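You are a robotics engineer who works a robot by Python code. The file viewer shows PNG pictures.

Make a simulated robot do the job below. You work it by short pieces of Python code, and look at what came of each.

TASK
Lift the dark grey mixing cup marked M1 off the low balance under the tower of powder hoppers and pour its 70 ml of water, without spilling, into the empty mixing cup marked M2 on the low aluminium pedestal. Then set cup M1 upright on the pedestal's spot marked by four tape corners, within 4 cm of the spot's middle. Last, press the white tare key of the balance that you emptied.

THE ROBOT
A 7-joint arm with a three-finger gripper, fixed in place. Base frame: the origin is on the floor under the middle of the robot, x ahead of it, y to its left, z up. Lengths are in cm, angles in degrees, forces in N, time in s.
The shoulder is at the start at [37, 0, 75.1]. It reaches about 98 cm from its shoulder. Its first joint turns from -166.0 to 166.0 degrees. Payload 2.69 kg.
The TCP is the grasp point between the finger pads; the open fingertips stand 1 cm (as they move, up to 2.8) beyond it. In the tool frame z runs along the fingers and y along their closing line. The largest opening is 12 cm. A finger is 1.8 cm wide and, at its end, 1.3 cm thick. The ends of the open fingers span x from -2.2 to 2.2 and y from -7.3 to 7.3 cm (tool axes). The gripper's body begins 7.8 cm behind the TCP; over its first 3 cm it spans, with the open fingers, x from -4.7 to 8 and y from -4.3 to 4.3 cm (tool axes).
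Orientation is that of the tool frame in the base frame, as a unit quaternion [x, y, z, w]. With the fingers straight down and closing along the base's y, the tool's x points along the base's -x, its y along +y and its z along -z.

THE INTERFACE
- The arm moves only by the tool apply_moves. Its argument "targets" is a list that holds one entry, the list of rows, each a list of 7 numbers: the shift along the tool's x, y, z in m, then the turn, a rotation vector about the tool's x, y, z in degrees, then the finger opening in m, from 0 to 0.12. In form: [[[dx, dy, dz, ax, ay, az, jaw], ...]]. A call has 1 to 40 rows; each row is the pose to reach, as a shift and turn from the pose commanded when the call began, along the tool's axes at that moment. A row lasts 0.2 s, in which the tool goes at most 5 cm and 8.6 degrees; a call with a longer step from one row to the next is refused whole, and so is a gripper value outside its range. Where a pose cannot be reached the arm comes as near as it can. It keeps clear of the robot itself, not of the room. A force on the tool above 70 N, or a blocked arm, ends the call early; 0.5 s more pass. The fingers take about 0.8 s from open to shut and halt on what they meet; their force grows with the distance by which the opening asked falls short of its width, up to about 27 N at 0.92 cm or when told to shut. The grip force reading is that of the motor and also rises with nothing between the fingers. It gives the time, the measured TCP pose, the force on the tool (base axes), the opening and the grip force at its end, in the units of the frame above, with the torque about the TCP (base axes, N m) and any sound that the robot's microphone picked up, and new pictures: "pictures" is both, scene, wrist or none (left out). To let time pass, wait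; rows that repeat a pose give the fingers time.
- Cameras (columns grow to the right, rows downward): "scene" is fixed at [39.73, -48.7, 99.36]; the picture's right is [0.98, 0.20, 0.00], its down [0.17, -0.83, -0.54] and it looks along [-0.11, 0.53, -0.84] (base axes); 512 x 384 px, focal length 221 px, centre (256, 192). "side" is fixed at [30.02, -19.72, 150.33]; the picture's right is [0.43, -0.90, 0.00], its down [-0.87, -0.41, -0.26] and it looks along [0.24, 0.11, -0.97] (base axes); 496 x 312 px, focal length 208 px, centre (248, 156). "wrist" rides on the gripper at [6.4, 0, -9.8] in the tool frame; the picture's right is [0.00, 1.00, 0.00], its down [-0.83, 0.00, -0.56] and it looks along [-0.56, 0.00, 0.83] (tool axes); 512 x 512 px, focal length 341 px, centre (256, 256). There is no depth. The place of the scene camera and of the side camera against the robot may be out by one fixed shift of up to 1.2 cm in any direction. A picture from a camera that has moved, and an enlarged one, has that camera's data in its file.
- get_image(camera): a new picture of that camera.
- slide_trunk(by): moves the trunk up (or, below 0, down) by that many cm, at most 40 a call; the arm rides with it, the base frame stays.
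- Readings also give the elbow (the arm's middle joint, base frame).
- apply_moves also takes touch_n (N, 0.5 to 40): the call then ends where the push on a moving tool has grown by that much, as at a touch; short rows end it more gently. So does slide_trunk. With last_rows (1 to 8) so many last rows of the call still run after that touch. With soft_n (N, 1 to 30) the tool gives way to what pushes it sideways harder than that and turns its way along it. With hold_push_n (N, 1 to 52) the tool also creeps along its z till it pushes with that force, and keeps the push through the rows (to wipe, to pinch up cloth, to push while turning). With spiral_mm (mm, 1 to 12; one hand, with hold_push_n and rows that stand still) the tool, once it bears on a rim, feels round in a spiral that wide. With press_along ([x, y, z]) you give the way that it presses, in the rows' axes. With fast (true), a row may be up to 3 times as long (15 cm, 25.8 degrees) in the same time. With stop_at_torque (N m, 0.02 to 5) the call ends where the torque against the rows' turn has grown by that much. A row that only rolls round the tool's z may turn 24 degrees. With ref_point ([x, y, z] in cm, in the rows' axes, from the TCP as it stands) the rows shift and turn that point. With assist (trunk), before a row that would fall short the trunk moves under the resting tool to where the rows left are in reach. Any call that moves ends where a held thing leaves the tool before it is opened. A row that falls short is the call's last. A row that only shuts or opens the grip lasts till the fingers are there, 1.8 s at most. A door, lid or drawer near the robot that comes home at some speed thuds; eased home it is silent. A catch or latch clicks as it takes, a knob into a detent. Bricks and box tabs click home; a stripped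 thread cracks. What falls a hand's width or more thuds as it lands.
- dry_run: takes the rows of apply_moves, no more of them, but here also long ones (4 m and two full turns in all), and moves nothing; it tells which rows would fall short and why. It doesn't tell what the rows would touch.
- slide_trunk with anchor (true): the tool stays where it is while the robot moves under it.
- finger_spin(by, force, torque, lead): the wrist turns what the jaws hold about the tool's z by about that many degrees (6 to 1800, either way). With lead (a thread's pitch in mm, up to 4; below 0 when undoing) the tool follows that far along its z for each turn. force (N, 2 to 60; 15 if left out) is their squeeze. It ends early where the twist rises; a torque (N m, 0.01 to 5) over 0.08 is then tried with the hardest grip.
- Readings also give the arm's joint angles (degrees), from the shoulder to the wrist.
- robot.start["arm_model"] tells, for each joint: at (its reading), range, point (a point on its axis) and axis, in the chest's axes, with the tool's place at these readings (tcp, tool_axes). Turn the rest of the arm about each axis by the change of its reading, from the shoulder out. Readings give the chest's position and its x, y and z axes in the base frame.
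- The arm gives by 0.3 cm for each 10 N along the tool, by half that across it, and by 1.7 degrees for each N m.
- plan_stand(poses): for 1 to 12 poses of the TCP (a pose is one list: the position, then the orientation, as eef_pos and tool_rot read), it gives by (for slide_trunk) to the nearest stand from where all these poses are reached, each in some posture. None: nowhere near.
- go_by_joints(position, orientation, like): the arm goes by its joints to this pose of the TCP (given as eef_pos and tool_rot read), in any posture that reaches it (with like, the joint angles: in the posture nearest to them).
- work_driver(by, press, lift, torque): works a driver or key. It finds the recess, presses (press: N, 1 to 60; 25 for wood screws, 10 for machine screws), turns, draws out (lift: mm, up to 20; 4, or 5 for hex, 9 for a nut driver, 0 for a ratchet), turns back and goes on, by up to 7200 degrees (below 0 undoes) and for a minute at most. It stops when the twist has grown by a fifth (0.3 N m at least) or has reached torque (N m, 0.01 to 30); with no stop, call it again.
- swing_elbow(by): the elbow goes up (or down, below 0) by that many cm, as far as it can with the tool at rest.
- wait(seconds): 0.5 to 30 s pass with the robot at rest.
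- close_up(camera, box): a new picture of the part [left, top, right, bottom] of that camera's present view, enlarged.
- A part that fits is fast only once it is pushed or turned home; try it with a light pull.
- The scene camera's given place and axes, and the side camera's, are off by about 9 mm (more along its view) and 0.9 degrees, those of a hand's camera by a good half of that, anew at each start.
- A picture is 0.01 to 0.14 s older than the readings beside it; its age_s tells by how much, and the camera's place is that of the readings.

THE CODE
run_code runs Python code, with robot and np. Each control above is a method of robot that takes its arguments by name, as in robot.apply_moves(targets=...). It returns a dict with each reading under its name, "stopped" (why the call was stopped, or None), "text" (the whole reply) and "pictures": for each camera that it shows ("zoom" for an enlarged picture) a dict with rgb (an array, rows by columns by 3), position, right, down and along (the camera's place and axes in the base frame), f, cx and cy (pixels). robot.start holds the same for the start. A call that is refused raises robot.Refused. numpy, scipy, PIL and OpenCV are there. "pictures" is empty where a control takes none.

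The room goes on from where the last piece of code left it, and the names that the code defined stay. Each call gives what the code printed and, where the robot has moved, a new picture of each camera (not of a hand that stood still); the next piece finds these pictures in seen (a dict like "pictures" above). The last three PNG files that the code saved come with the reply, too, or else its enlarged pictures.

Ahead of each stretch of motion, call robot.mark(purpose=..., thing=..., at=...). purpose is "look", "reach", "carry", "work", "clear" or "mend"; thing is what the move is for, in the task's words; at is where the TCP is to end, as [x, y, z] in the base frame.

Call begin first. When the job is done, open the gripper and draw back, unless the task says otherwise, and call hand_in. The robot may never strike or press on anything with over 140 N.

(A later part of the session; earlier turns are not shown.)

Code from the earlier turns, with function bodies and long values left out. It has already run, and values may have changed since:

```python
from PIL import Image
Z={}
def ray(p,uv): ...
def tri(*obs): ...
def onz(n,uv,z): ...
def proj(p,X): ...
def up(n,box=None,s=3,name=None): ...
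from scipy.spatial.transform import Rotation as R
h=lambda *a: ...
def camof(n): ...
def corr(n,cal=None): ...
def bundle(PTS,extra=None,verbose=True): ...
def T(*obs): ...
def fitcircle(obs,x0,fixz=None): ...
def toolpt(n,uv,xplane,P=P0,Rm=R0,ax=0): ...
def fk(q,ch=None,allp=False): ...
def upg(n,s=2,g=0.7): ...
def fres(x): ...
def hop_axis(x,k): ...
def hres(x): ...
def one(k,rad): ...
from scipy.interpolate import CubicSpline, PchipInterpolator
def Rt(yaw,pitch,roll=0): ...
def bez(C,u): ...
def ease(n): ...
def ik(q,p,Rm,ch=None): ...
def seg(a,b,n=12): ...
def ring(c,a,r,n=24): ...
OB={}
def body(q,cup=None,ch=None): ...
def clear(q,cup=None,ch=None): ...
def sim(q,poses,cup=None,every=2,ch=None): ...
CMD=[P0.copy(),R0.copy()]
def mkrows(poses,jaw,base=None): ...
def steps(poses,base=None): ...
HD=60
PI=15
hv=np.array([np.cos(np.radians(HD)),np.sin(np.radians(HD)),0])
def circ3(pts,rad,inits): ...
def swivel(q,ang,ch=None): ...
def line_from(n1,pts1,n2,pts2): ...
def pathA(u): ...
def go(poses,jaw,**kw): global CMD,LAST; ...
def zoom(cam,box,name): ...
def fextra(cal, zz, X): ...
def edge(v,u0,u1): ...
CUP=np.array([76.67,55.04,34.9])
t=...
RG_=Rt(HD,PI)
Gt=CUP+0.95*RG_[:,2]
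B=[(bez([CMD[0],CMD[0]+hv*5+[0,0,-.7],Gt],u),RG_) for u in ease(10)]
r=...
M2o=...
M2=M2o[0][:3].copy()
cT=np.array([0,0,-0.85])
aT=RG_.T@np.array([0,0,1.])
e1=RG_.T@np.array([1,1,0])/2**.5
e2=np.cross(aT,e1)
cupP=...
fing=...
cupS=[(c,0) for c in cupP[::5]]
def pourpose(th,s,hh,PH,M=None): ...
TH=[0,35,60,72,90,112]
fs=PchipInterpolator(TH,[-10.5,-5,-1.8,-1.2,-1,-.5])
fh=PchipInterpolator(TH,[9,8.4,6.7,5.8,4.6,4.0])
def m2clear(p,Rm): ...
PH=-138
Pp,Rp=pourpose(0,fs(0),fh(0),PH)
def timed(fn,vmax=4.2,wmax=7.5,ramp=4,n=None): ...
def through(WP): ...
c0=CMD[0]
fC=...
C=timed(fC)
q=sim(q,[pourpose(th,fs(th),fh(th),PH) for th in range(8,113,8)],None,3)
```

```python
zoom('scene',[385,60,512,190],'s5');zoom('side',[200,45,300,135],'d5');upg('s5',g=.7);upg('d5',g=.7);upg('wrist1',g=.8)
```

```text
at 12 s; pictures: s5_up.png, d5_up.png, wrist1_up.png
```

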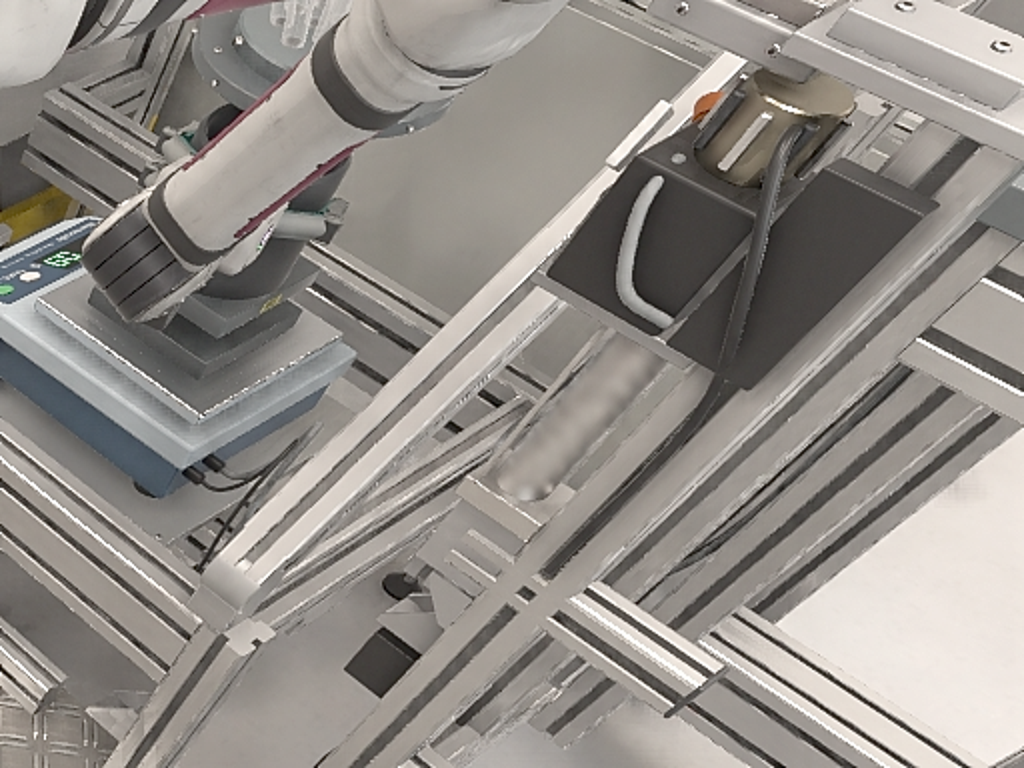

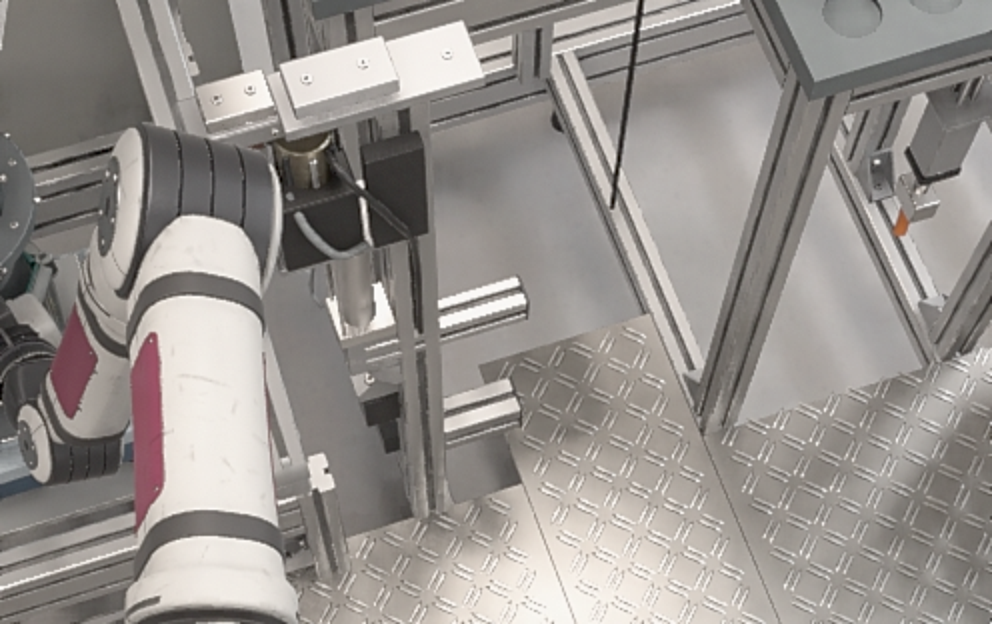

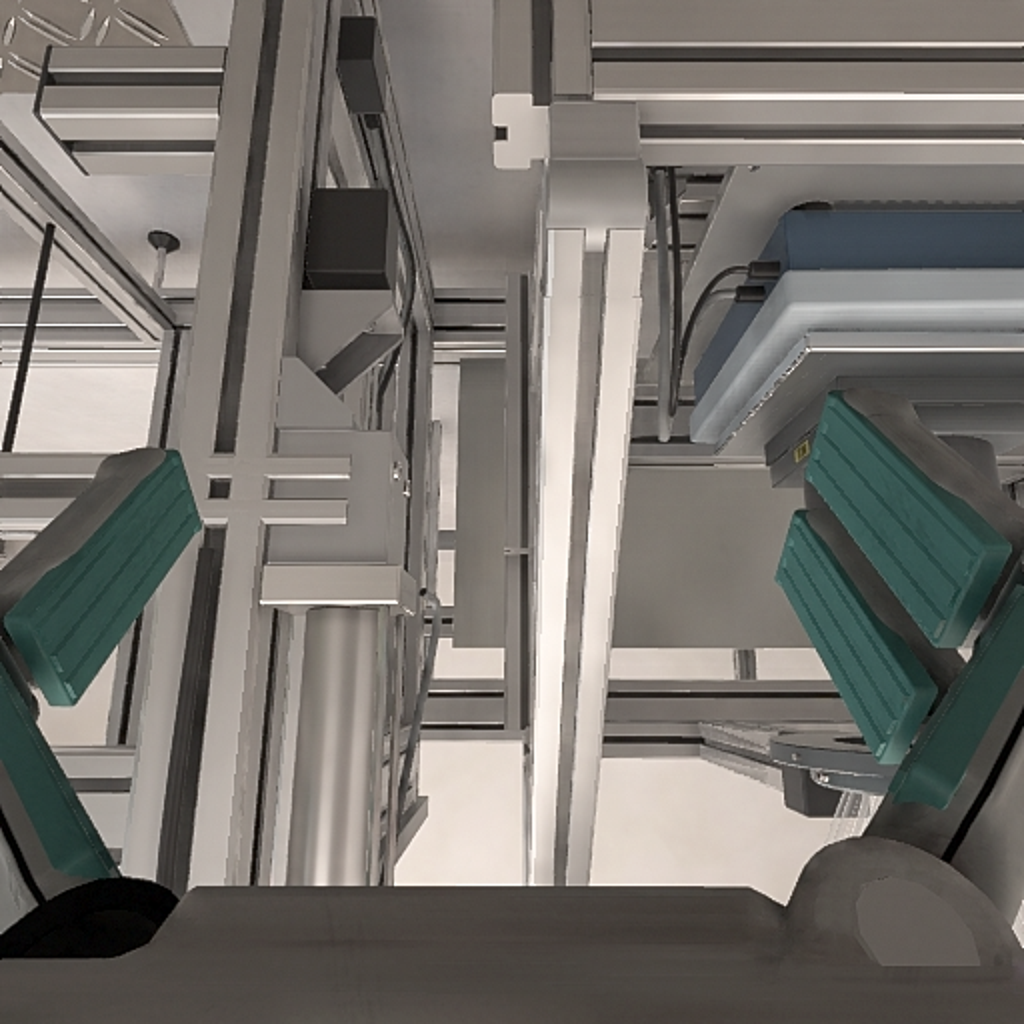

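```python
print('unit',T(('s5',(545,278)),('d5',(286,271))),T(('s5',(750,390)),('d5',(428,232))),T(('s5',(925,215)),('d5',(422,150))))
print('hose',T(('s5',(657,181)),('d5',(298,214))),T(('s5',(628,295)),('d5',(335,254))))
print('cyl plate',T(('s5',(470,476)),('wrist1',(398,603))),T(('s5',(541,524)),('wrist1',(261,602))))
print('stub',T(('s5',(727,672)),('d5',(527,303))))
OB['unit']=np.vstack([seg([81.5,24,z],[90,14,z]) for z in range(46,62,3)]+[seg([84,22,z],[90,15,z]) for z in range(28,46,3)]+[seg([81.5,24,z],[88,31,z]) for z in range(46,62,3)])
def mkrows(poses,jaw,base=None):
    P,Rm=base or CMD;rows=[];prev=np.zeros(3)
    jaw=np.broadcast_to(jaw,len(poses))
    for (p,Rr),j in zip(poses,jaw):
        v=np.degrees(R.from_matrix(Rm.T@Rr).as_rotvec());n=np.linalg.norm(v)
        if n>90 and np.linalg.norm(v*(1-360/n)-prev)<np.linalg.norm(v-prev):v=v*(1-360/n)
        prev=v;rows.append([*map(float,Rm.T@(np.array(p)-P)/100),*map(float,v),float(j)])
    return rows
def tilt(Rm): return np.degrees(np.arccos(np.clip((Rm@aT)[2],-1,1)))
def lipvec(Rm):
    a=Rm@aT;dn=np.array([0,0,-1.])+a*a[2]
    if np.linalg.norm(dn)<1e-4: dn=-Rm[:,1]
    return Rm@cT+a*4.05+5.0*dn/np.linalg.norm(dn)
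def pourpose(th,PH,M=None):
    M=M2 if M is None else M
    d=Rt(PH,PI,88)@aT;d[2]=0;d/=np.linalg.norm(d)
    Rm=Rt(PH,PI,th);t=tilt(Rm)
    return (M+d*fs(t)+[0,0,fh(t)]-lipvec(Rm),Rm)
fh=PchipInterpolator(TH,[9,8.4,6.5,5.5,4.2,3.6])
PH=-130
print([(th,round(tilt(Rt(PH,PI,th))),float(m2clear(*pourpose(th,PH)))) for th in range(0,121,8)])
Pp,Rp=pourpose(0,PH);print(Pp)
fC=through([[*c0,HD,PI],[*(c0-hv*14+[0,0,.3]),HD,PI],[67.5,31,39.8,HD+2,PI],[69,17,42,HD-2,PI],[75,1,42.5,36,PI],[81,-20,43,-15,PI],[72,-42,43,-76,PI],[*Pp,PH,PI]])
C=timed(fC,n=40);print(len(C),steps(C));q=sim(LAST['joint angles'],C,cupS)
PO=[pourpose(th,PH) for th in range(8,121,8)]
q=sim(q,PO,None,3)
print(robot.dry_run(targets=[mkrows(C,0)])['text'])
print(robot.dry_run(targets=[mkrows(C[1::2]+PO,0)])['text'])
for z in (20,30,40,50):print(z,'bin',onz(corr('side0'),h(700,432),z),onz(corr('side0'),h(748,470),z),'plates',onz(corr('side0'),h(712,228),z),onz(corr('side0'),h(750,290),z),onz(corr('side0'),h(790,355),z))
```

```text
unit (array([82.1 , 23.51, 52.49]), [0.04, 0.04]) (array([89.71, 15.09, 53.07]), [0.04, 0.04]) (array([89.51, 14.95, 62.9 ]), [0.16, 0.16])
hose (array([82.92, 21.99, 59.3 ]), [0.02, 0.02]) (array([84.26, 20.09, 54.23]), [0.16, 0.16])
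cyl plate (array([85.  , 21.72, 40.07]), [0.09, 0.09]) (array([88.38, 18.11, 40.11]), [0.0, 0.0])
stub (array([96.09,  8.88, 39.48]), [0.48, 0.48])
[(0, 0, 3.93), (8, 8, 3.91), (16, 15, 3.46), (24, 23, 3.09), (32, 31, 2.83), (40, 39, 2.63), (48, 46, 2.27), (56, 54, 1.91), (64, 62, 1.75), (72, 69, 1.72), (80, 77, 1.86), (88, 84, 1.85), (96, 92, 1.91), (104, 99, 2.08), (112, 106, 2.37), (120, 114, 2.82)]
[ 49.34 -53.53  42.73]
40 (np.float64(4.475811900146375), np.float64(7.697079503539014))
1 [75.9 54.3 36.9] [-29.  86.  26.  97. -20. -67. -27.] el [71. 20. 74.] {'hop': 6.7, 'noz': 2.2, 'brk': 6.4, 'tab': 7.1, 'post': 12.8, 'chest': 15.6, 'brace': 11.4, 'unit': 6.2}
3 [72.1 48.4 37. ] [-26.  86.  24. 109. -22. -77. -29.] el [72. 18. 75.] {'hop': 6.6, 'noz': 4.6, 'brk': 8.1, 'tab': 5.8, 'post': 10.7, 'chest': 11.4, 'brace': 9.7, 'unit': 6.5}
5 [69.  40.1 37.6] [-21.  85.  19. 122. -29. -88. -31.] el [73. 15. 75.] {'hop': 10.5, 'noz': 5.5, 'brk': 10.0, 'tab': 4.9, 'post': 10.1, 'chest': 7.1, 'brace': 7.3, 'unit': 7.8}
7 [67.5 31.5 39.7] [-15.  84.  11. 132. -39. -95. -32.] el [75. 11. 76.] {'hop': 15.4, 'noz': 12.3, 'brk': 11.6, 'tab': 5.1, 'post': 8.7, 'chest': 5.2, 'brace': 4.5, 'unit': 9.2}
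9 [68.1 22.8 41.3] [  -8.   82.    0.  137.  -51. -100.  -31.] el [76.  6. 77.] {'hop': 19.8, 'noz': 20.2, 'brk': 13.9, 'tab': 7.8, 'post': 10.3, 'chest': 4.4, 'brace': 3.4, 'unit': 8.1}
11 [69.7 14.  42.1] [  -0.   82.  -10.  138.  -60. -104.  -29.] el [76. -0. 77.] {'hop': 24.5, 'noz': 27.4, 'brk': 16.9, 'tab': 10.6, 'post': 13.5, 'chest': 4.1, 'brace': 7.6, 'unit': 10.8}
13 [72.9  6.2 42.4] [   7.   81.  -14.  137.  -60. -107.  -24.] el [76. -6. 78.] {'hop': 28.2, 'noz': 34.3, 'brk': 20.9, 'tab': 8.7, 'post': 16.6, 'chest': 3.8, 'brace': 10.2, 'unit': 12.8}
15 [75.7 -1.  42.6] [  15.   80.  -15.  135.  -55. -108.  -19.] el [ 75. -11.  78.] {'hop': 30.3, 'noz': 40.9, 'brk': 22.9, 'tab': 9.4, 'post': 22.0, 'chest': 3.4, 'brace': 16.9, 'unit': 14.5}
17 [78.1 -7.5 42.8] [  21.   78.  -12.  135.  -45. -107.  -14.] el [ 73. -15.  79.] {'hop': 31.6, 'noz': 46.1, 'brk': 25.3, 'tab': 11.4, 'post': 27.7, 'chest': 3.5, 'brace': 23.3, 'unit': 18.1}
19 [ 80.  -13.3  42.9] [  26.   76.   -8.  134.  -33. -105.  -10.] el [ 72. -17.  81.] {'hop': 32.4, 'noz': 51.4, 'brk': 27.8, 'tab': 13.6, 'post': 32.6, 'chest': 4.2, 'brace': 28.4, 'unit': 21.9}
21 [ 81. -19.  43.] [  30.   75.   -2.  133.  -19. -102.   -7.] el [ 71. -20.  82.] {'hop': 33.2, 'noz': 56.3, 'brk': 31.0, 'tab': 15.9, 'post': 37.3, 'chest': 5.5, 'brace': 33.1, 'unit': 25.9}
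23 [ 80.4 -24.9  43. ] [  35.   74.    3.  131.   -6. -100.   -5.] el [ 69. -22.  82.] {'hop': 34.1, 'noz': 56.9, 'brk': 34.9, 'tab': 18.4, 'post': 42.4, 'chest': 7.0, 'brace': 37.8, 'unit': 30.9}
25 [ 78.6 -30.7  43. ] [ 39.  74.   7. 129.   7. -98.  -4.] el [ 67. -24.  83.] {'hop': 35.0, 'noz': 57.5, 'brk': 37.9, 'tab': 21.0, 'post': 44.0, 'chest': 8.7, 'brace': 38.0, 'unit': 34.7}
27 [ 76.  -36.2  43. ] [ 44.  73.  10. 125.  19. -95.  -4.] el [ 65. -26.  83.] {'hop': 35.8, 'noz': 58.8, 'brk': 37.8, 'tab': 23.5, 'post': 44.7, 'chest': 10.9, 'brace': 38.8, 'unit': 34.7}
29 [ 72.7 -41.1  43. ] [ 48.  73.  13. 121.  31. -93.  -4.] el [ 64. -28.  83.] {'hop': 36.6, 'noz': 60.7, 'brk': 38.0, 'tab': 25.9, 'post': 45.9, 'chest': 13.8, 'brace': 40.2, 'unit': 35.1}
31 [ 68.7 -45.1  43. ] [ 51.  73.  16. 115.  43. -91.  -6.] el [ 62. -29.  83.] {'hop': 37.5, 'noz': 63.4, 'brk': 39.0, 'tab': 27.9, 'post': 47.9, 'chest': 16.7, 'brace': 42.4, 'unit': 36.6}
33 [ 63.2 -48.6  42.9] [ 56.  74.  17. 111.  53. -90.  -7.] el [ 60. -31.  83.] {'hop': 38.6, 'noz': 67.4, 'brk': 42.1, 'tab': 30.9, 'post': 51.2, 'chest': 18.8, 'brace': 45.9, 'unit': 39.9}
35 [ 56.7 -51.5  42.8] [ 61.  74.  17. 107.  61. -89.  -8.] el [ 57. -33.  82.] {'hop': 39.8, 'noz': 69.6, 'brk': 46.7, 'tab': 34.8, 'post': 55.5, 'chest': 18.7, 'brace': 50.4, 'unit': 44.7}
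37 [ 51.  -53.2  42.8] [ 66.  75.  17. 104.  67. -89.  -9.] el [ 54. -35.  82.] {'hop': 40.7, 'noz': 70.5, 'brk': 51.0, 'tab': 38.1, 'post': 59.4, 'chest': 18.7, 'brace': 54.4, 'unit': 49.2}
39 [ 49.3 -53.5  42.7] [ 67.  75.  17. 103.  68. -89.  -9.] el [ 53. -35.  82.] {'hop': 41.0, 'noz': 70.8, 'brk': 52.3, 'tab': 39.0, 'post': 60.5, 'chest': 18.7, 'brace': 55.5, 'unit': 50.5}
2 [ 47.8 -51.5  44.7] [ 71.  72.  20. 110.  66. -92.  17.] el [ 51. -36.  84.] {'hop': 41.0, 'noz': 71.6, 'brk': 51.1, 'tab': 39.9, 'post': 60.0, 'chest': 19.5, 'brace': 54.7, 'unit': 49.4}
5 [ 45.7 -49.2  46.3] [ 75.  70.  23. 117.  65. -97.  44.] el [ 48. -36.  85.] {'hop': 41.3, 'noz': 72.4, 'brk': 50.2, 'tab': 40.4, 'post': 59.3, 'chest': 17.0, 'brace': 53.8, 'unit': 48.5}
8 [ 43.6 -47.2  46.7] [  79.   71.   25.  122.   62. -101.   70.] el [ 46. -37.  85.] {'hop': 42.0, 'noz': 72.5, 'brk': 49.8, 'tab': 41.1, 'post': 58.5, 'chest': 14.2, 'brace': 52.9, 'unit': 48.1}
11 [ 42.1 -45.8  47. ] [  84.   72.   28.  125.   59. -106.   94.] el [ 43. -38.  84.] {'hop': 42.9, 'noz': 71.6, 'brk': 49.8, 'tab': 41.4, 'post': 58.1, 'chest': 12.3, 'brace': 52.4, 'unit': 47.9}
14 [ 40.4 -43.7  47.6] [  89.   74.   32.  130.   57. -111.  119.] el [ 40. -39.  83.] {'hop': 43.9, 'noz': 70.0, 'brk': 49.4, 'tab': 41.6, 'post': 57.4, 'chest': 9.7, 'brace': 51.5, 'unit': 47.4}
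every row is in reach
every row is in reach
20 bin [ 55.09 -75.39  20.  ] [ 51.21 -91.57  20.  ] plates [120.64 -56.63  20.  ] [104.99 -75.07  20.  ] [ 89.91 -92.91  20.  ]
30 bin [ 53.16 -71.09  30.  ] [ 49.57 -86.03  30.  ] plates [113.66 -53.78  30.  ] [ 99.21 -70.8   30.  ] [ 85.29 -87.26  30.  ]
40 bin [ 51.22 -66.8   40.  ] [ 47.94 -80.48  40.  ] plates [106.68 -50.92  40.  ] [ 93.44 -66.52  40.  ] [ 80.68 -81.61  40.  ]
50 bin [ 49.29 -62.5   50.  ] [ 46.31 -74.94  50.  ] plates [ 99.7  -48.07  50.  ] [ 87.66 -62.25  50.  ] [ 76.06 -75.97  50.  ]
at 12 s; pictures: scene, wrist, side
```

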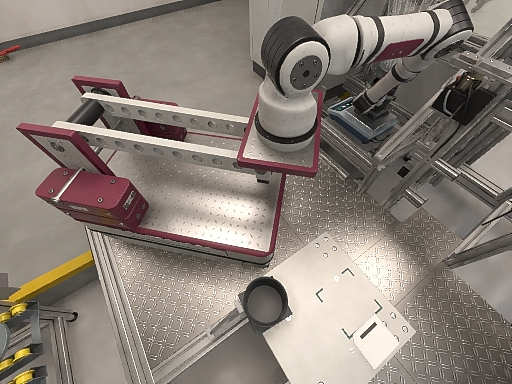

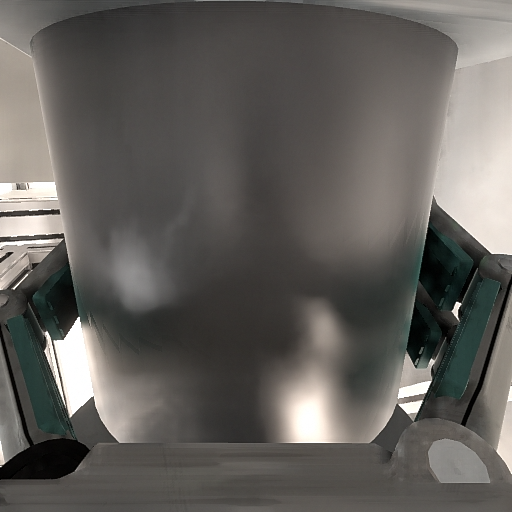

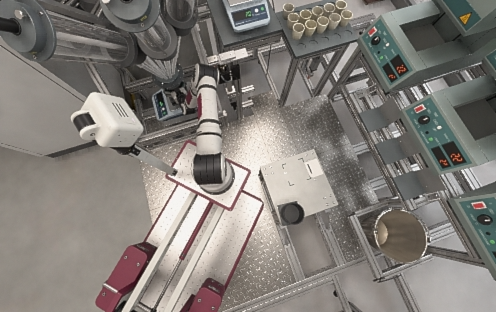

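```python
zoom('side',[300,180,440,290],'d6');upg('d6',g=.7);zoom('side',[310,90,460,220],'d7');upg('d7',g=.7)
```

```text
at 12 s; pictures: d6_up.png, d7_up.png
```

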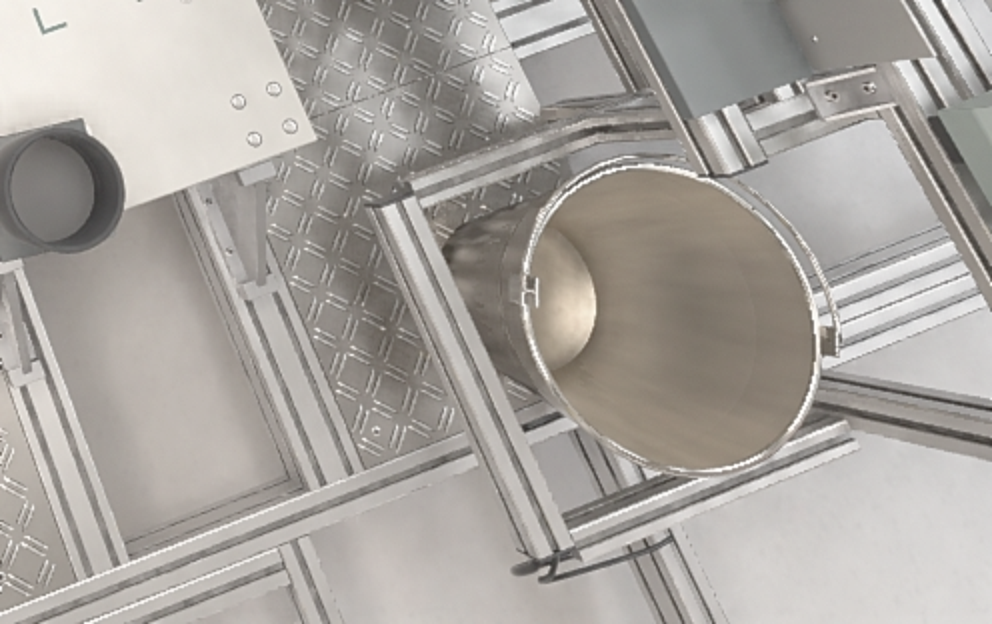

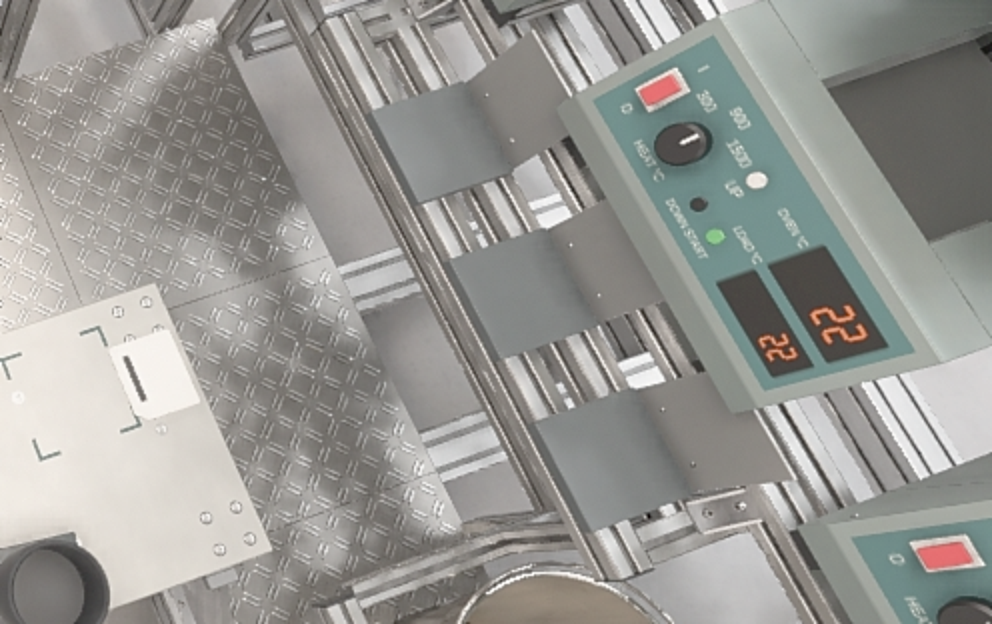

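```python
from PIL import ImageDraw
zoom('side',[200,90,440,260],'d8')
im=Image.fromarray(Z['d8']['rgb']).resize((992,624),Image.BICUBIC);dr=ImageDraw.Draw(im);c=corr('d8')
for L,col in((C[::2]+C[-1:],(255,0,0)),(PO[::2],(0,0,255))):
    for p,Rm in L:
        for u,v in proj(c,np.vstack([cupP,fing])@Rm.T+p)*2: dr.point((u,v),col)
im.save('sweep.png')
```

```text
at 12 s; pictures: sweep.png
```

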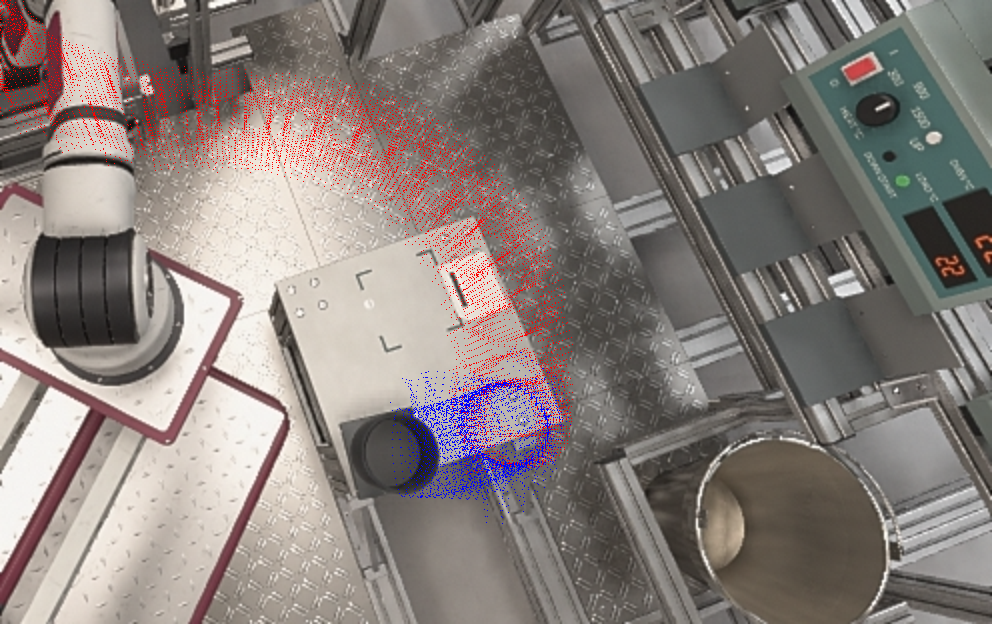

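```python
wp=[T(('s_ped2',a),('d_ped2',b))[0] for a,b in [((593,575),(629,200)),((595,626),(662,219)),((510,745),(721,322)),((447,710),(694,358))]];print('white plate',wp)
assert max(w[2] for w in wp)<31
robot.mark(purpose='carry',thing='mixing cup M1',at=Pp.tolist())
r=go(C,0.0)
zoom('scene',[225,254,385,384],'s9');upg('s9',g=.7);zoom('side',[262,165,362,245],'d9');upg('d9',g=.7)
```

```text
white plate [array([ 71.05, -37.21,  26.37]), array([ 70.83, -39.17,  26.63]), array([ 67.15, -44.14,  26.48]), array([ 64.54, -43.48,  27.01])]
t: 20.4
eef_pos: [49.32, -53.66, 42.99]
tool_rot: [0.721, 0.336, -0.549, 0.257]
force: [0.7, -0.5, -6.7]
moment: [-0.02, 0.0, -0.02]
opening: 10.94
grasp_force: 26.8
joint angles: [73.5, 75.8, 23.7, 103.8, 63.2, -94.5, -11.7]
elbow: [49.69, -37.12, 81.55]
joints allow a turn about the tool's z of: [200.0, -170.0]
trunk travel left (down, up): [-4.8, 53.8]
chest position: [37.07, -0.23, 74.87]
chest axes: [[1.0, -0.0001, -0.0013], [0.0001, 1.0, 0.0011], [0.0013, -0.0011, 1.0]]
stopped None err [-0.02 -0.13  0.26] [ 0.23 -0.32  0.05]
at 20 s; pictures: scene, wrist, side, s9_up.png, d9_up.png
```

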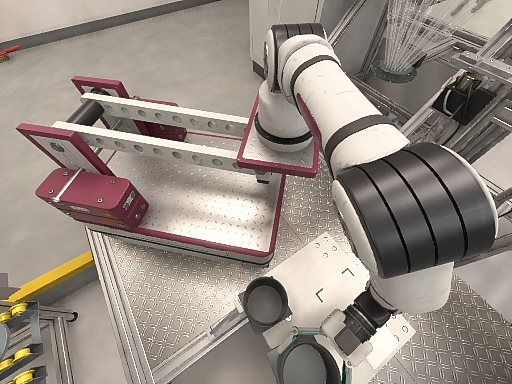

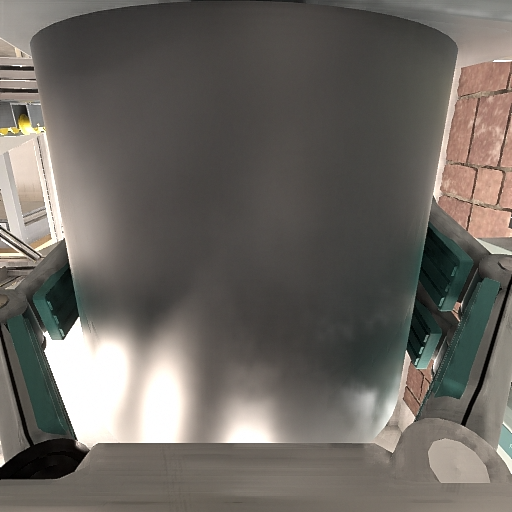

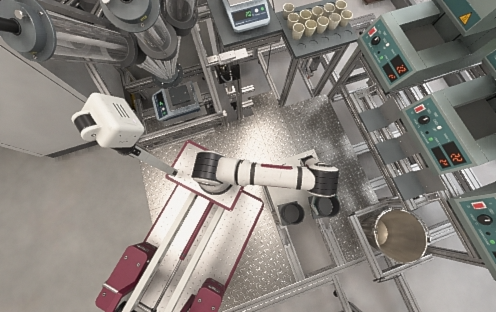

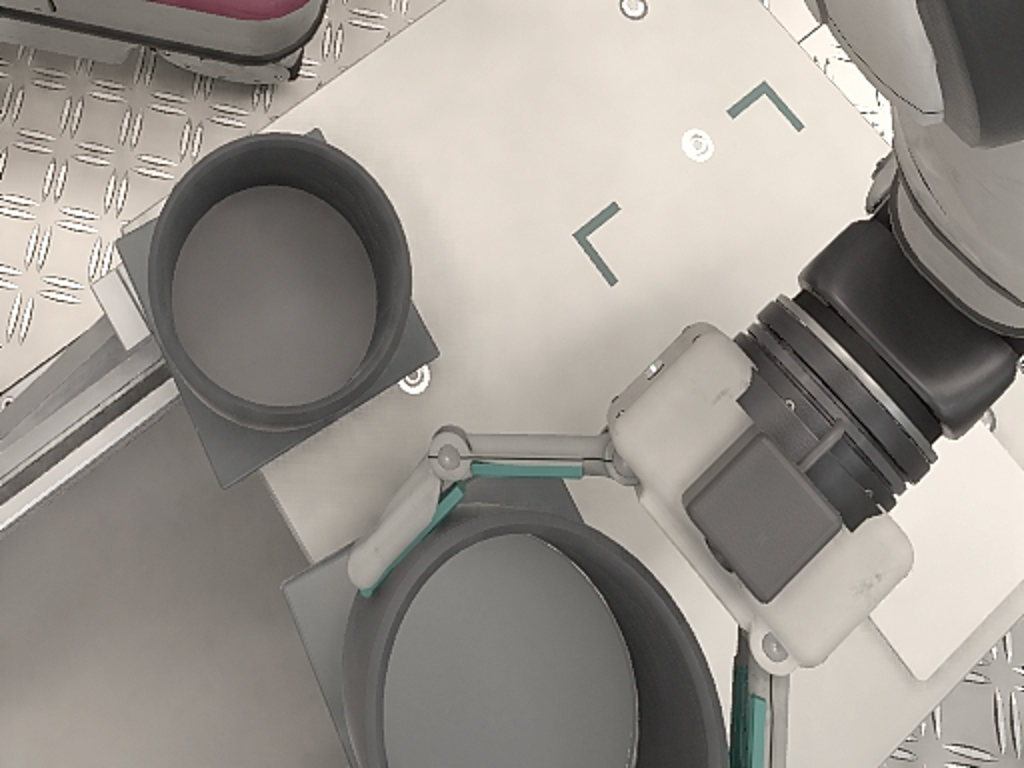

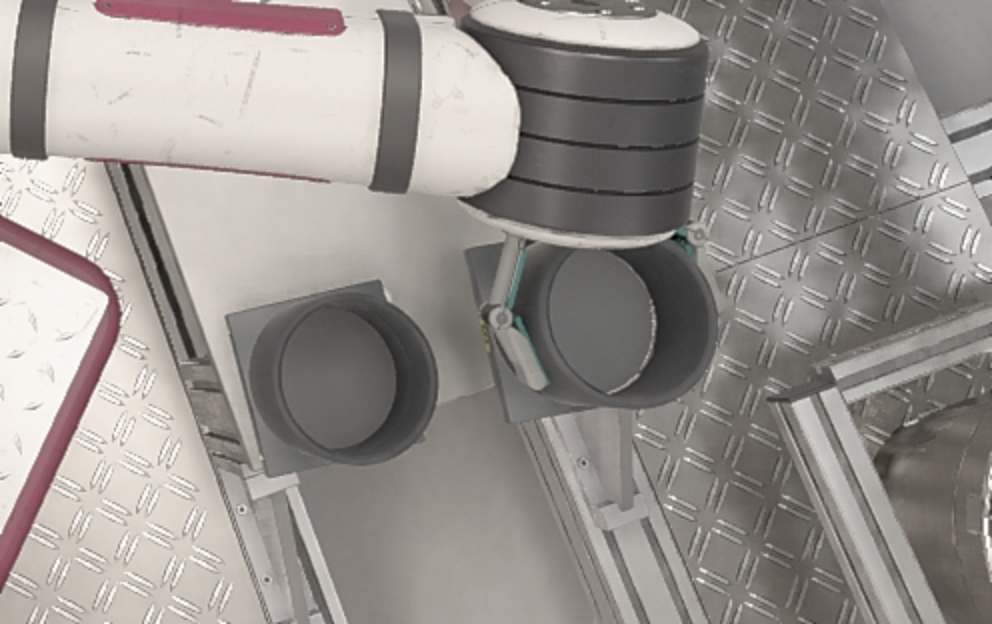

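```python
Pm=np.array(LAST['eef_pos']);Rm_=R.from_quat(LAST['tool_rot']).as_matrix()
print('expected rim',Pm+Rm_@(cT+aT*4.05))
print('inner',fitcircle([('s9',[(384,700),(398,622),(440,565),(520,528),(600,538),(670,598),(702,690),(392,750)]),('d9',[(548,315),(560,362),(600,391),(660,390),(700,352),(708,310),(560,265)])],[49,-53,47,5]))
print('outer',fitcircle([('s9',[(620,529),(680,580),(715,650),(722,700)]),('d9',[(640,408),(690,385),(718,330),(712,280)])],[49,-53,47,5]))
print('base corners',T(('s9',(283,586)),('d9',(508,421))),[Pm+Rm_@(cT-aT*6.1+5.75*(a*e1+b*e2)) for a in(-1,1) for b in(-1,1)])
k=T(('s9',(449,459)),('d9',(501,318)));print('knuckle',k,Rm_.T@(k[0]-Pm))
for PHx in(-130,-135,-140):
    PO=[pourpose(th,-130+(PHx+130)*min(1,th/64)) for th in range(8,121,8)]
    print(PHx);q=sim(LAST['joint angles'],PO,None,7);print(robot.dry_run(targets=[mkrows(PO,0)])['text'])
zoom('side',[150,80,190,125],'d10');upg('d10',g=.8)
```

```text
expected rim [ 49.82 -53.05  47.27]
inner (array([ 50.03, -52.84,  47.3 ,   4.94]), np.float64(0.32))
outer (array([ 49.95, -52.76,  47.83,   5.52]), np.float64(0.23))
base corners (array([ 41.98, -51.86,  36.21]), [0.0, 0.0]) [array([ 51.29, -45.  ,  37.16]), array([ 57.89, -54.41,  37.15]), array([ 41.87, -51.6 ,  37.08]), array([ 48.47, -61.02,  37.08])]
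knuckle (array([ 46.68, -46.72,  44.72]), [0.01, 0.01]) [-0.72 -6.48 -3.96]
-130
6 [ 44.9 -48.3  46.5] [  84.   74.   32.  119.   58. -106.   48.] el [ 43. -38.  83.] {'hop': 43.4, 'noz': 73.3, 'brk': 50.0, 'tab': 40.9, 'post': 58.9, 'chest': 15.9, 'brace': 53.4, 'unit': 48.3}
13 [ 40.9 -44.5  47.4] [  96.   80.   40.  128.   50. -119.  103.] el [ 35. -39.  79.] {'hop': 46.0, 'noz': 70.6, 'brk': 49.6, 'tab': 41.6, 'post': 57.7, 'chest': 10.6, 'brace': 51.9, 'unit': 47.7}
14 [ 40.4 -43.7  47.6] [  98.   81.   41.  130.   48. -122.  111.] el [ 34. -39.  78.] {'hop': 46.4, 'noz': 70.0, 'brk': 49.4, 'tab': 41.6, 'post': 57.4, 'chest': 9.7, 'brace': 51.5, 'unit': 47.4}
every row is in reach
-135
6 [ 44.3 -48.7  46.5] [  84.   75.   32.  116.   62. -106.   48.] el [ 43. -38.  82.] {'hop': 43.4, 'noz': 73.7, 'brk': 50.7, 'tab': 41.1, 'post': 60.0, 'chest': 17.6, 'brace': 54.5, 'unit': 49.2}
13 [ 40.6 -44.6  47.4] [  95.   79.   40.  126.   56. -118.  105.] el [ 36. -39.  80.] {'hop': 45.7, 'noz': 71.7, 'brk': 49.8, 'tab': 41.3, 'post': 58.4, 'chest': 12.4, 'brace': 52.6, 'unit': 48.0}
14 [ 40.1 -43.8  47.6] [  97.   80.   41.  127.   55. -121.  113.] el [ 35. -39.  79.] {'hop': 46.1, 'noz': 71.0, 'brk': 49.5, 'tab': 41.2, 'post': 58.0, 'chest': 11.5, 'brace': 52.2, 'unit': 47.7}
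every row is in reach
-140
6 [ 43.8 -49.   46.5] [  84.   75.   33.  113.   66. -106.   47.] el [ 43. -38.  82.] {'hop': 43.5, 'noz': 73.7, 'brk': 51.6, 'tab': 41.5, 'post': 61.1, 'chest': 18.9, 'brace': 55.7, 'unit': 50.2}
13 [ 40.3 -44.6  47.4] [  94.   79.   40.  123.   61. -117.  106.] el [ 37. -39.  80.] {'hop': 45.4, 'noz': 72.9, 'brk': 50.3, 'tab': 41.2, 'post': 59.2, 'chest': 14.3, 'brace': 53.5, 'unit': 48.6}
14 [ 39.9 -43.8  47.6] [  95.   79.   41.  124.   61. -119.  115.] el [ 36. -39.  80.] {'hop': 45.8, 'noz': 72.2, 'brk': 49.9, 'tab': 41.0, 'post': 58.8, 'chest': 13.3, 'brace': 53.0, 'unit': 48.2}
every row is in reach
at 20 s; pictures: scene, wrist, side, d10_up.png
```

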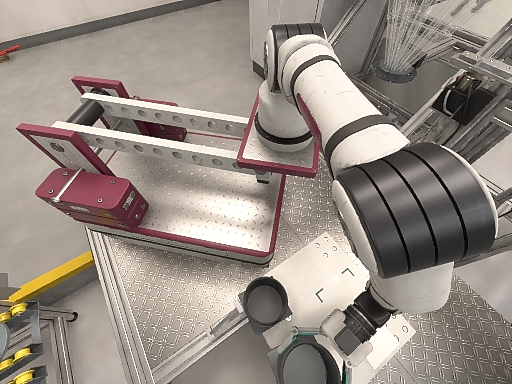

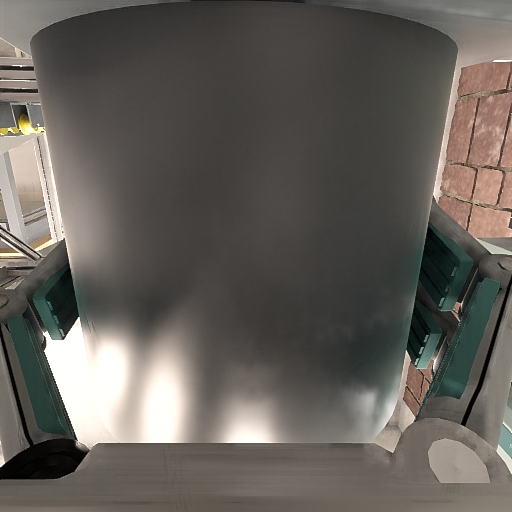

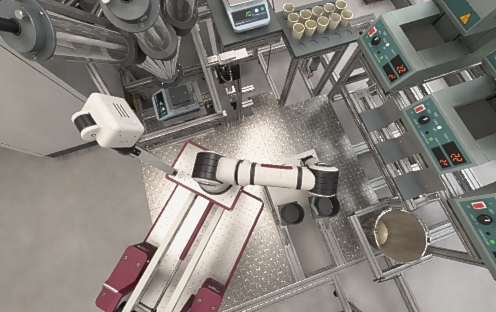

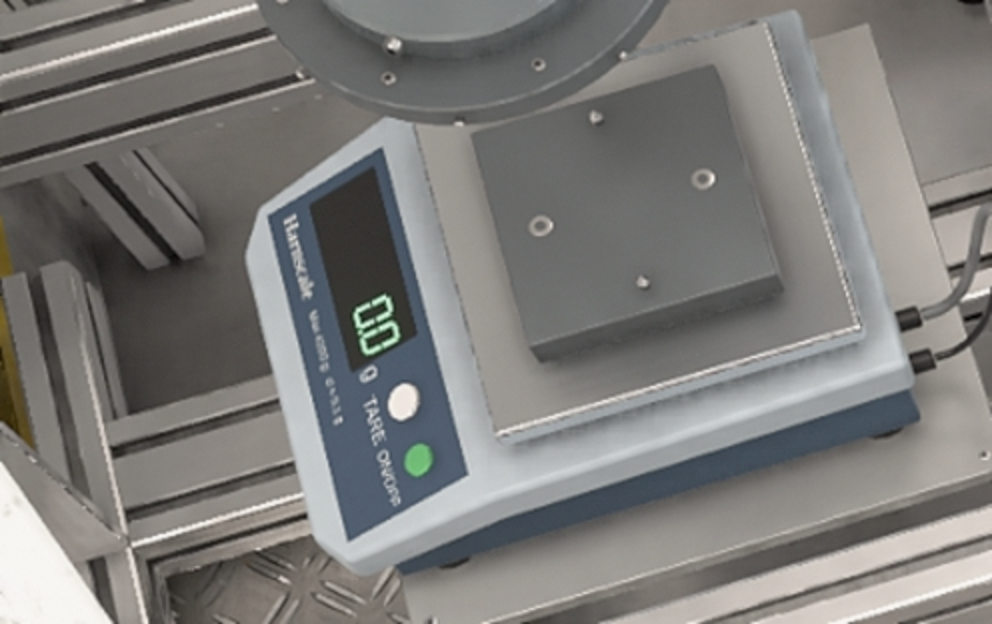

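```python
M2b=M2+[-.15,-.1,0]
def sm(x): x=np.clip(x,0,1);return x*x*(3-2*x)
dP=Rt(-137,20,90)@aT;dP[2]=0;dP/=np.linalg.norm(dP)
def pour2(th):
    k=sm(th/64);Rm=Rt(-130-7*k,PI+5*k,th);t=tilt(Rm)
    d0=Rt(-130,PI,88)@aT;d0[2]=0;d0/=np.linalg.norm(d0);d=d0*(1-k)+dP*k
    return (M2*(1-k)+M2b*k+d*fs(t)+[0,0,fh(t)]-lipvec(Rm),Rm)
print([(th,round(tilt(pour2(th)[1])),float(m2clear(*pour2(th)))) for th in range(0,125,8)])
PO=[pour2(th) for th in range(8,121,8)];q=sim(LAST['joint angles'],PO,None,5);print(robot.dry_run(targets=[mkrows(PO,0)])['text'])
P1=[pour2(60*u) for u in ease(13)];print(steps(P1))
robot.mark(purpose='work',thing='pour the water of cup M1 into cup M2',at=pour2(118)[0].tolist())
r=go(P1,0.0)
zoom('scene',[225,254,345,374],'s11');upg('s11',g=.7);zoom('side',[268,183,338,243],'d11');upg('d11',g=.7)
```

```text
[(0, 0, 3.93), (8, 8, 3.85), (16, 15, 3.42), (24, 23, 3.02), (32, 31, 2.74), (40, 38, 2.52), (48, 46, 2.19), (56, 53, 1.87), (64, 61, 1.71), (72, 68, 1.68), (80, 76, 1.83), (88, 83, 1.83), (96, 90, 1.87), (104, 98, 2.04), (112, 105, 2.32), (120, 111, 2.74)]
4 [ 46.  -50.3  45.9] [  82.   73.   32.  112.   64. -100.   29.] el [ 44. -38.  83.] {'hop': 42.9, 'noz': 73.5, 'brk': 51.4, 'tab': 40.7, 'post': 61.6, 'chest': 19.4, 'brace': 56.2, 'unit': 50.1}
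9 [ 42.4 -47.2  46.8] [  91.   74.   38.  120.   62. -106.   71.] el [ 39. -39.  83.] {'hop': 44.1, 'noz': 74.6, 'brk': 51.2, 'tab': 40.8, 'post': 61.3, 'chest': 16.4, 'brace': 55.6, 'unit': 49.8}
14 [ 40.  -44.1  47.4] [  98.   78.   43.  127.   58. -115.  112.] el [ 34. -39.  81.] {'hop': 45.7, 'noz': 72.5, 'brk': 50.4, 'tab': 40.8, 'post': 60.0, 'chest': 12.6, 'brace': 54.2, 'unit': 48.8}
every row is in reach
(np.float64(1.018351074808017), np.float64(7.3662960156148145))
t: 23.3
eef_pos: [43.93, -48.49, 46.62]
tool_rot: [0.81, -0.12, -0.358, 0.449]
force: [0.3, -1.3, -8.0]
moment: [0.18, 0.21, -0.01]
opening: 10.94
grasp_force: 26.8
joint angles: [83.6, 70.5, 31.8, 117.1, 66.9, -99.1, 52.0]
elbow: [43.45, -37.66, 85.15]
joints allow a turn about the tool's z of: [130.0, -230.0]
trunk travel left (down, up): [-4.8, 53.8]
chest position: [37.02, -0.06, 74.96]
chest axes: [[1.0, 0.0, -0.0013], [0.0, 1.0, 0.001], [0.0013, -0.001, 1.0]]
stopped None err [ 0.07 -0.05  0.17] [ 0.08  0.11 -0.02]
at 24 s; pictures: scene, wrist, side, s11_up.png, d11_up.png
```

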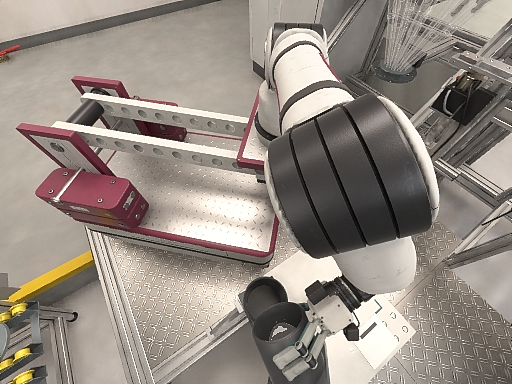

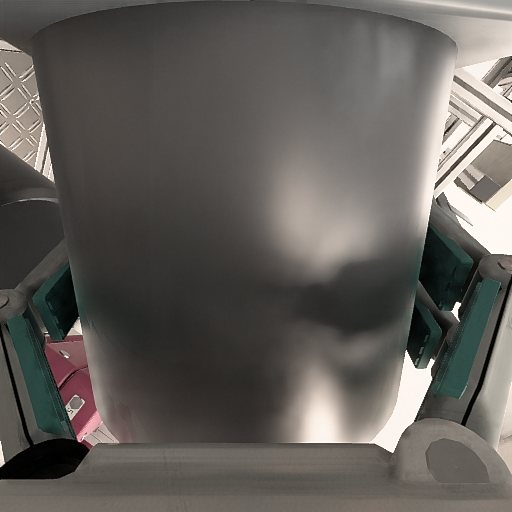

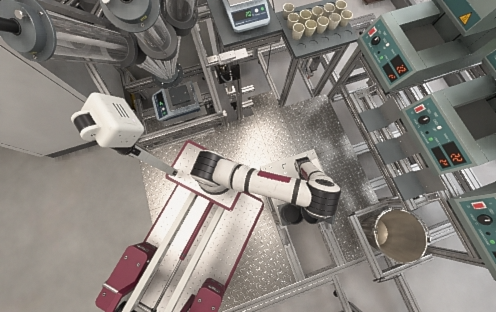

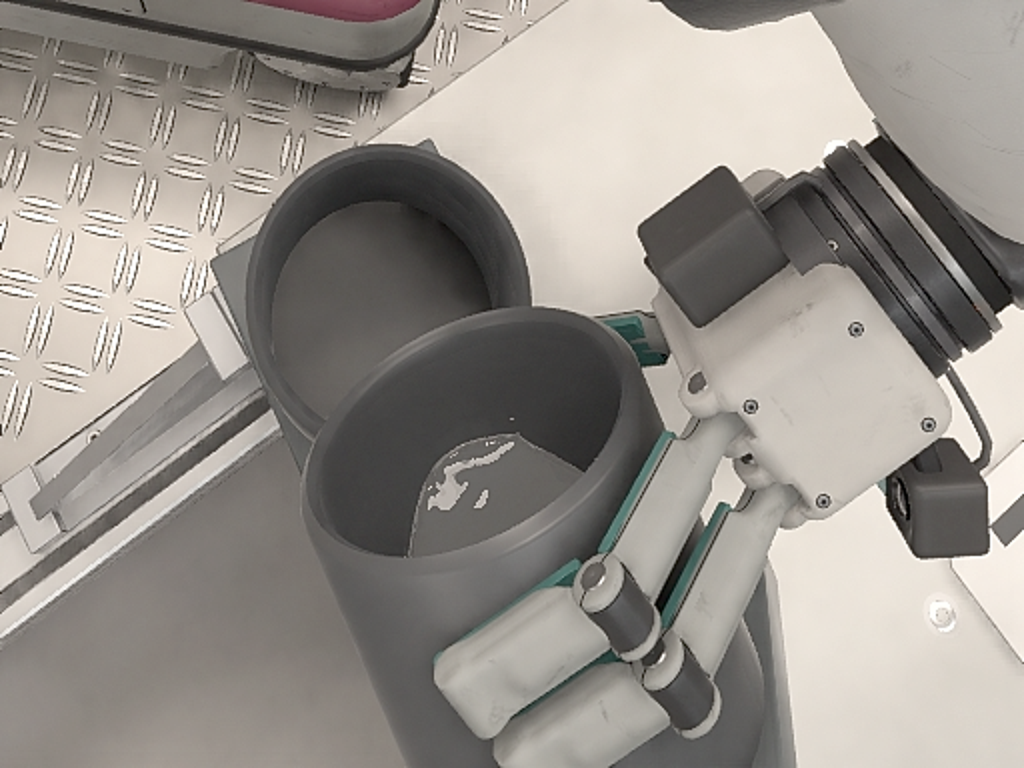

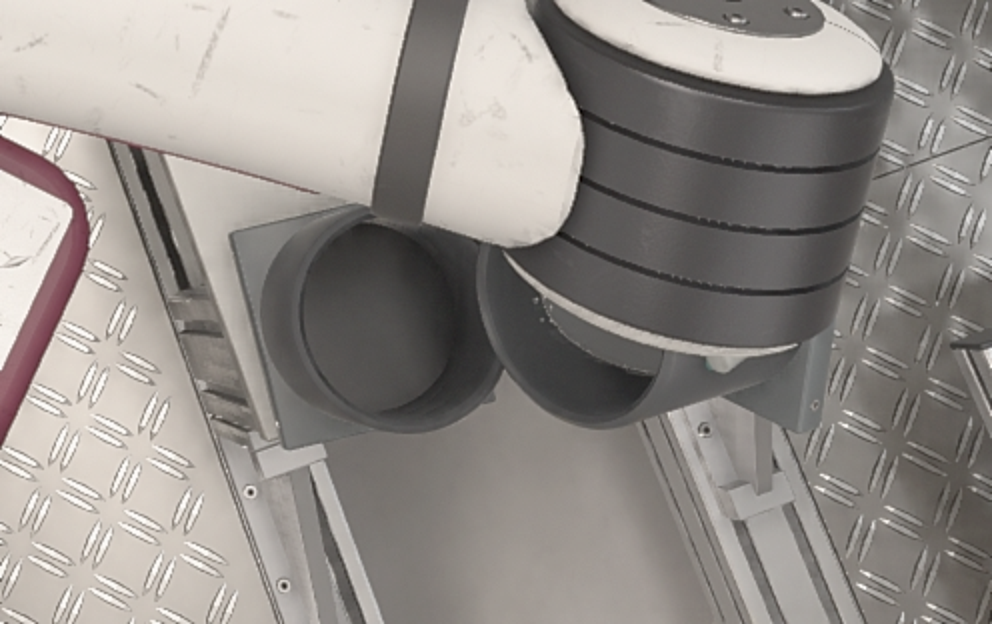

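```python
Pm=np.array(LAST['eef_pos']);Rm_=R.from_quat(LAST['tool_rot']).as_matrix()
lip=Pm+lipvec(Rm_);uv=proj(corr('s11'),lip)[0]*2;print('lip',lip,uv,proj(corr('d11'),lip)*2,'M2',proj(corr('s11'),M2)*2)
assert np.linalg.norm(uv-[428,350])<25
fT=PchipInterpolator([0,2,22,29,33],[60,62.5,96,114,119])
P2_=[pour2(float(fT(i))) for i in range(1,34)];P2_+= [P2_[-1]]*6
print(steps(P2_));t=robot.dry_run(targets=[mkrows(P2_,0)])['text'];print(t);assert t.startswith('every row')
r=go(P2_,0.0)
zoom('scene',[215,244,345,374],'s12');upg('s12',g=.7);zoom('side',[258,178,338,248],'d12');upg('d12',g=.7)
```

```text
lip [ 40.78 -43.1   44.92] [409.89 331.93] [[478.24 317.02]] M2 [[388.51 291.82]]
Traceback (most recent call last):
  File "code41", line 4, in <module>
    assert np.linalg.norm(uv-[428,350])<25
           ^^^^^^^^^^^^^^^^^^^^^^^^^^^^^^^
AssertionError
at 24 s; pictures: none, as the robot has not moved
```

```python
def overlay(n,sets,g=.7,name=None):
    a=Z[n]['rgb'].astype(float)/255;im=Image.fromarray((255*a**g).astype(np.uint8));im=im.resize((im.width*2,im.height*2),Image.BICUBIC);dr=ImageDraw.Draw(im);c=corr(n)
    for W,col in sets:
        for u,v in proj(c,W)*2: dr.ellipse((u-1.5,v-1.5,u+1.5,v+1.5),fill=col)
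    im.save((name or n+'_ov')+'.png')
S=[(ring(cT+aT*4.05,aT,4.95,60)@Rm_.T+Pm,(255,0,0)),(ring(M2,[0,0,1],4.95,60),(0,255,0)),(np.array([lip,M2]),(255,255,0)),(np.array([p+lipvec(Rm) for p,Rm in [pour2(t) for t in(70,80,90,100,115)]]),(0,200,255))]
overlay('s11',S);overlay('d11',S)
```

```text
at 24 s; pictures: s11_ov.png, d11_ov.png
```

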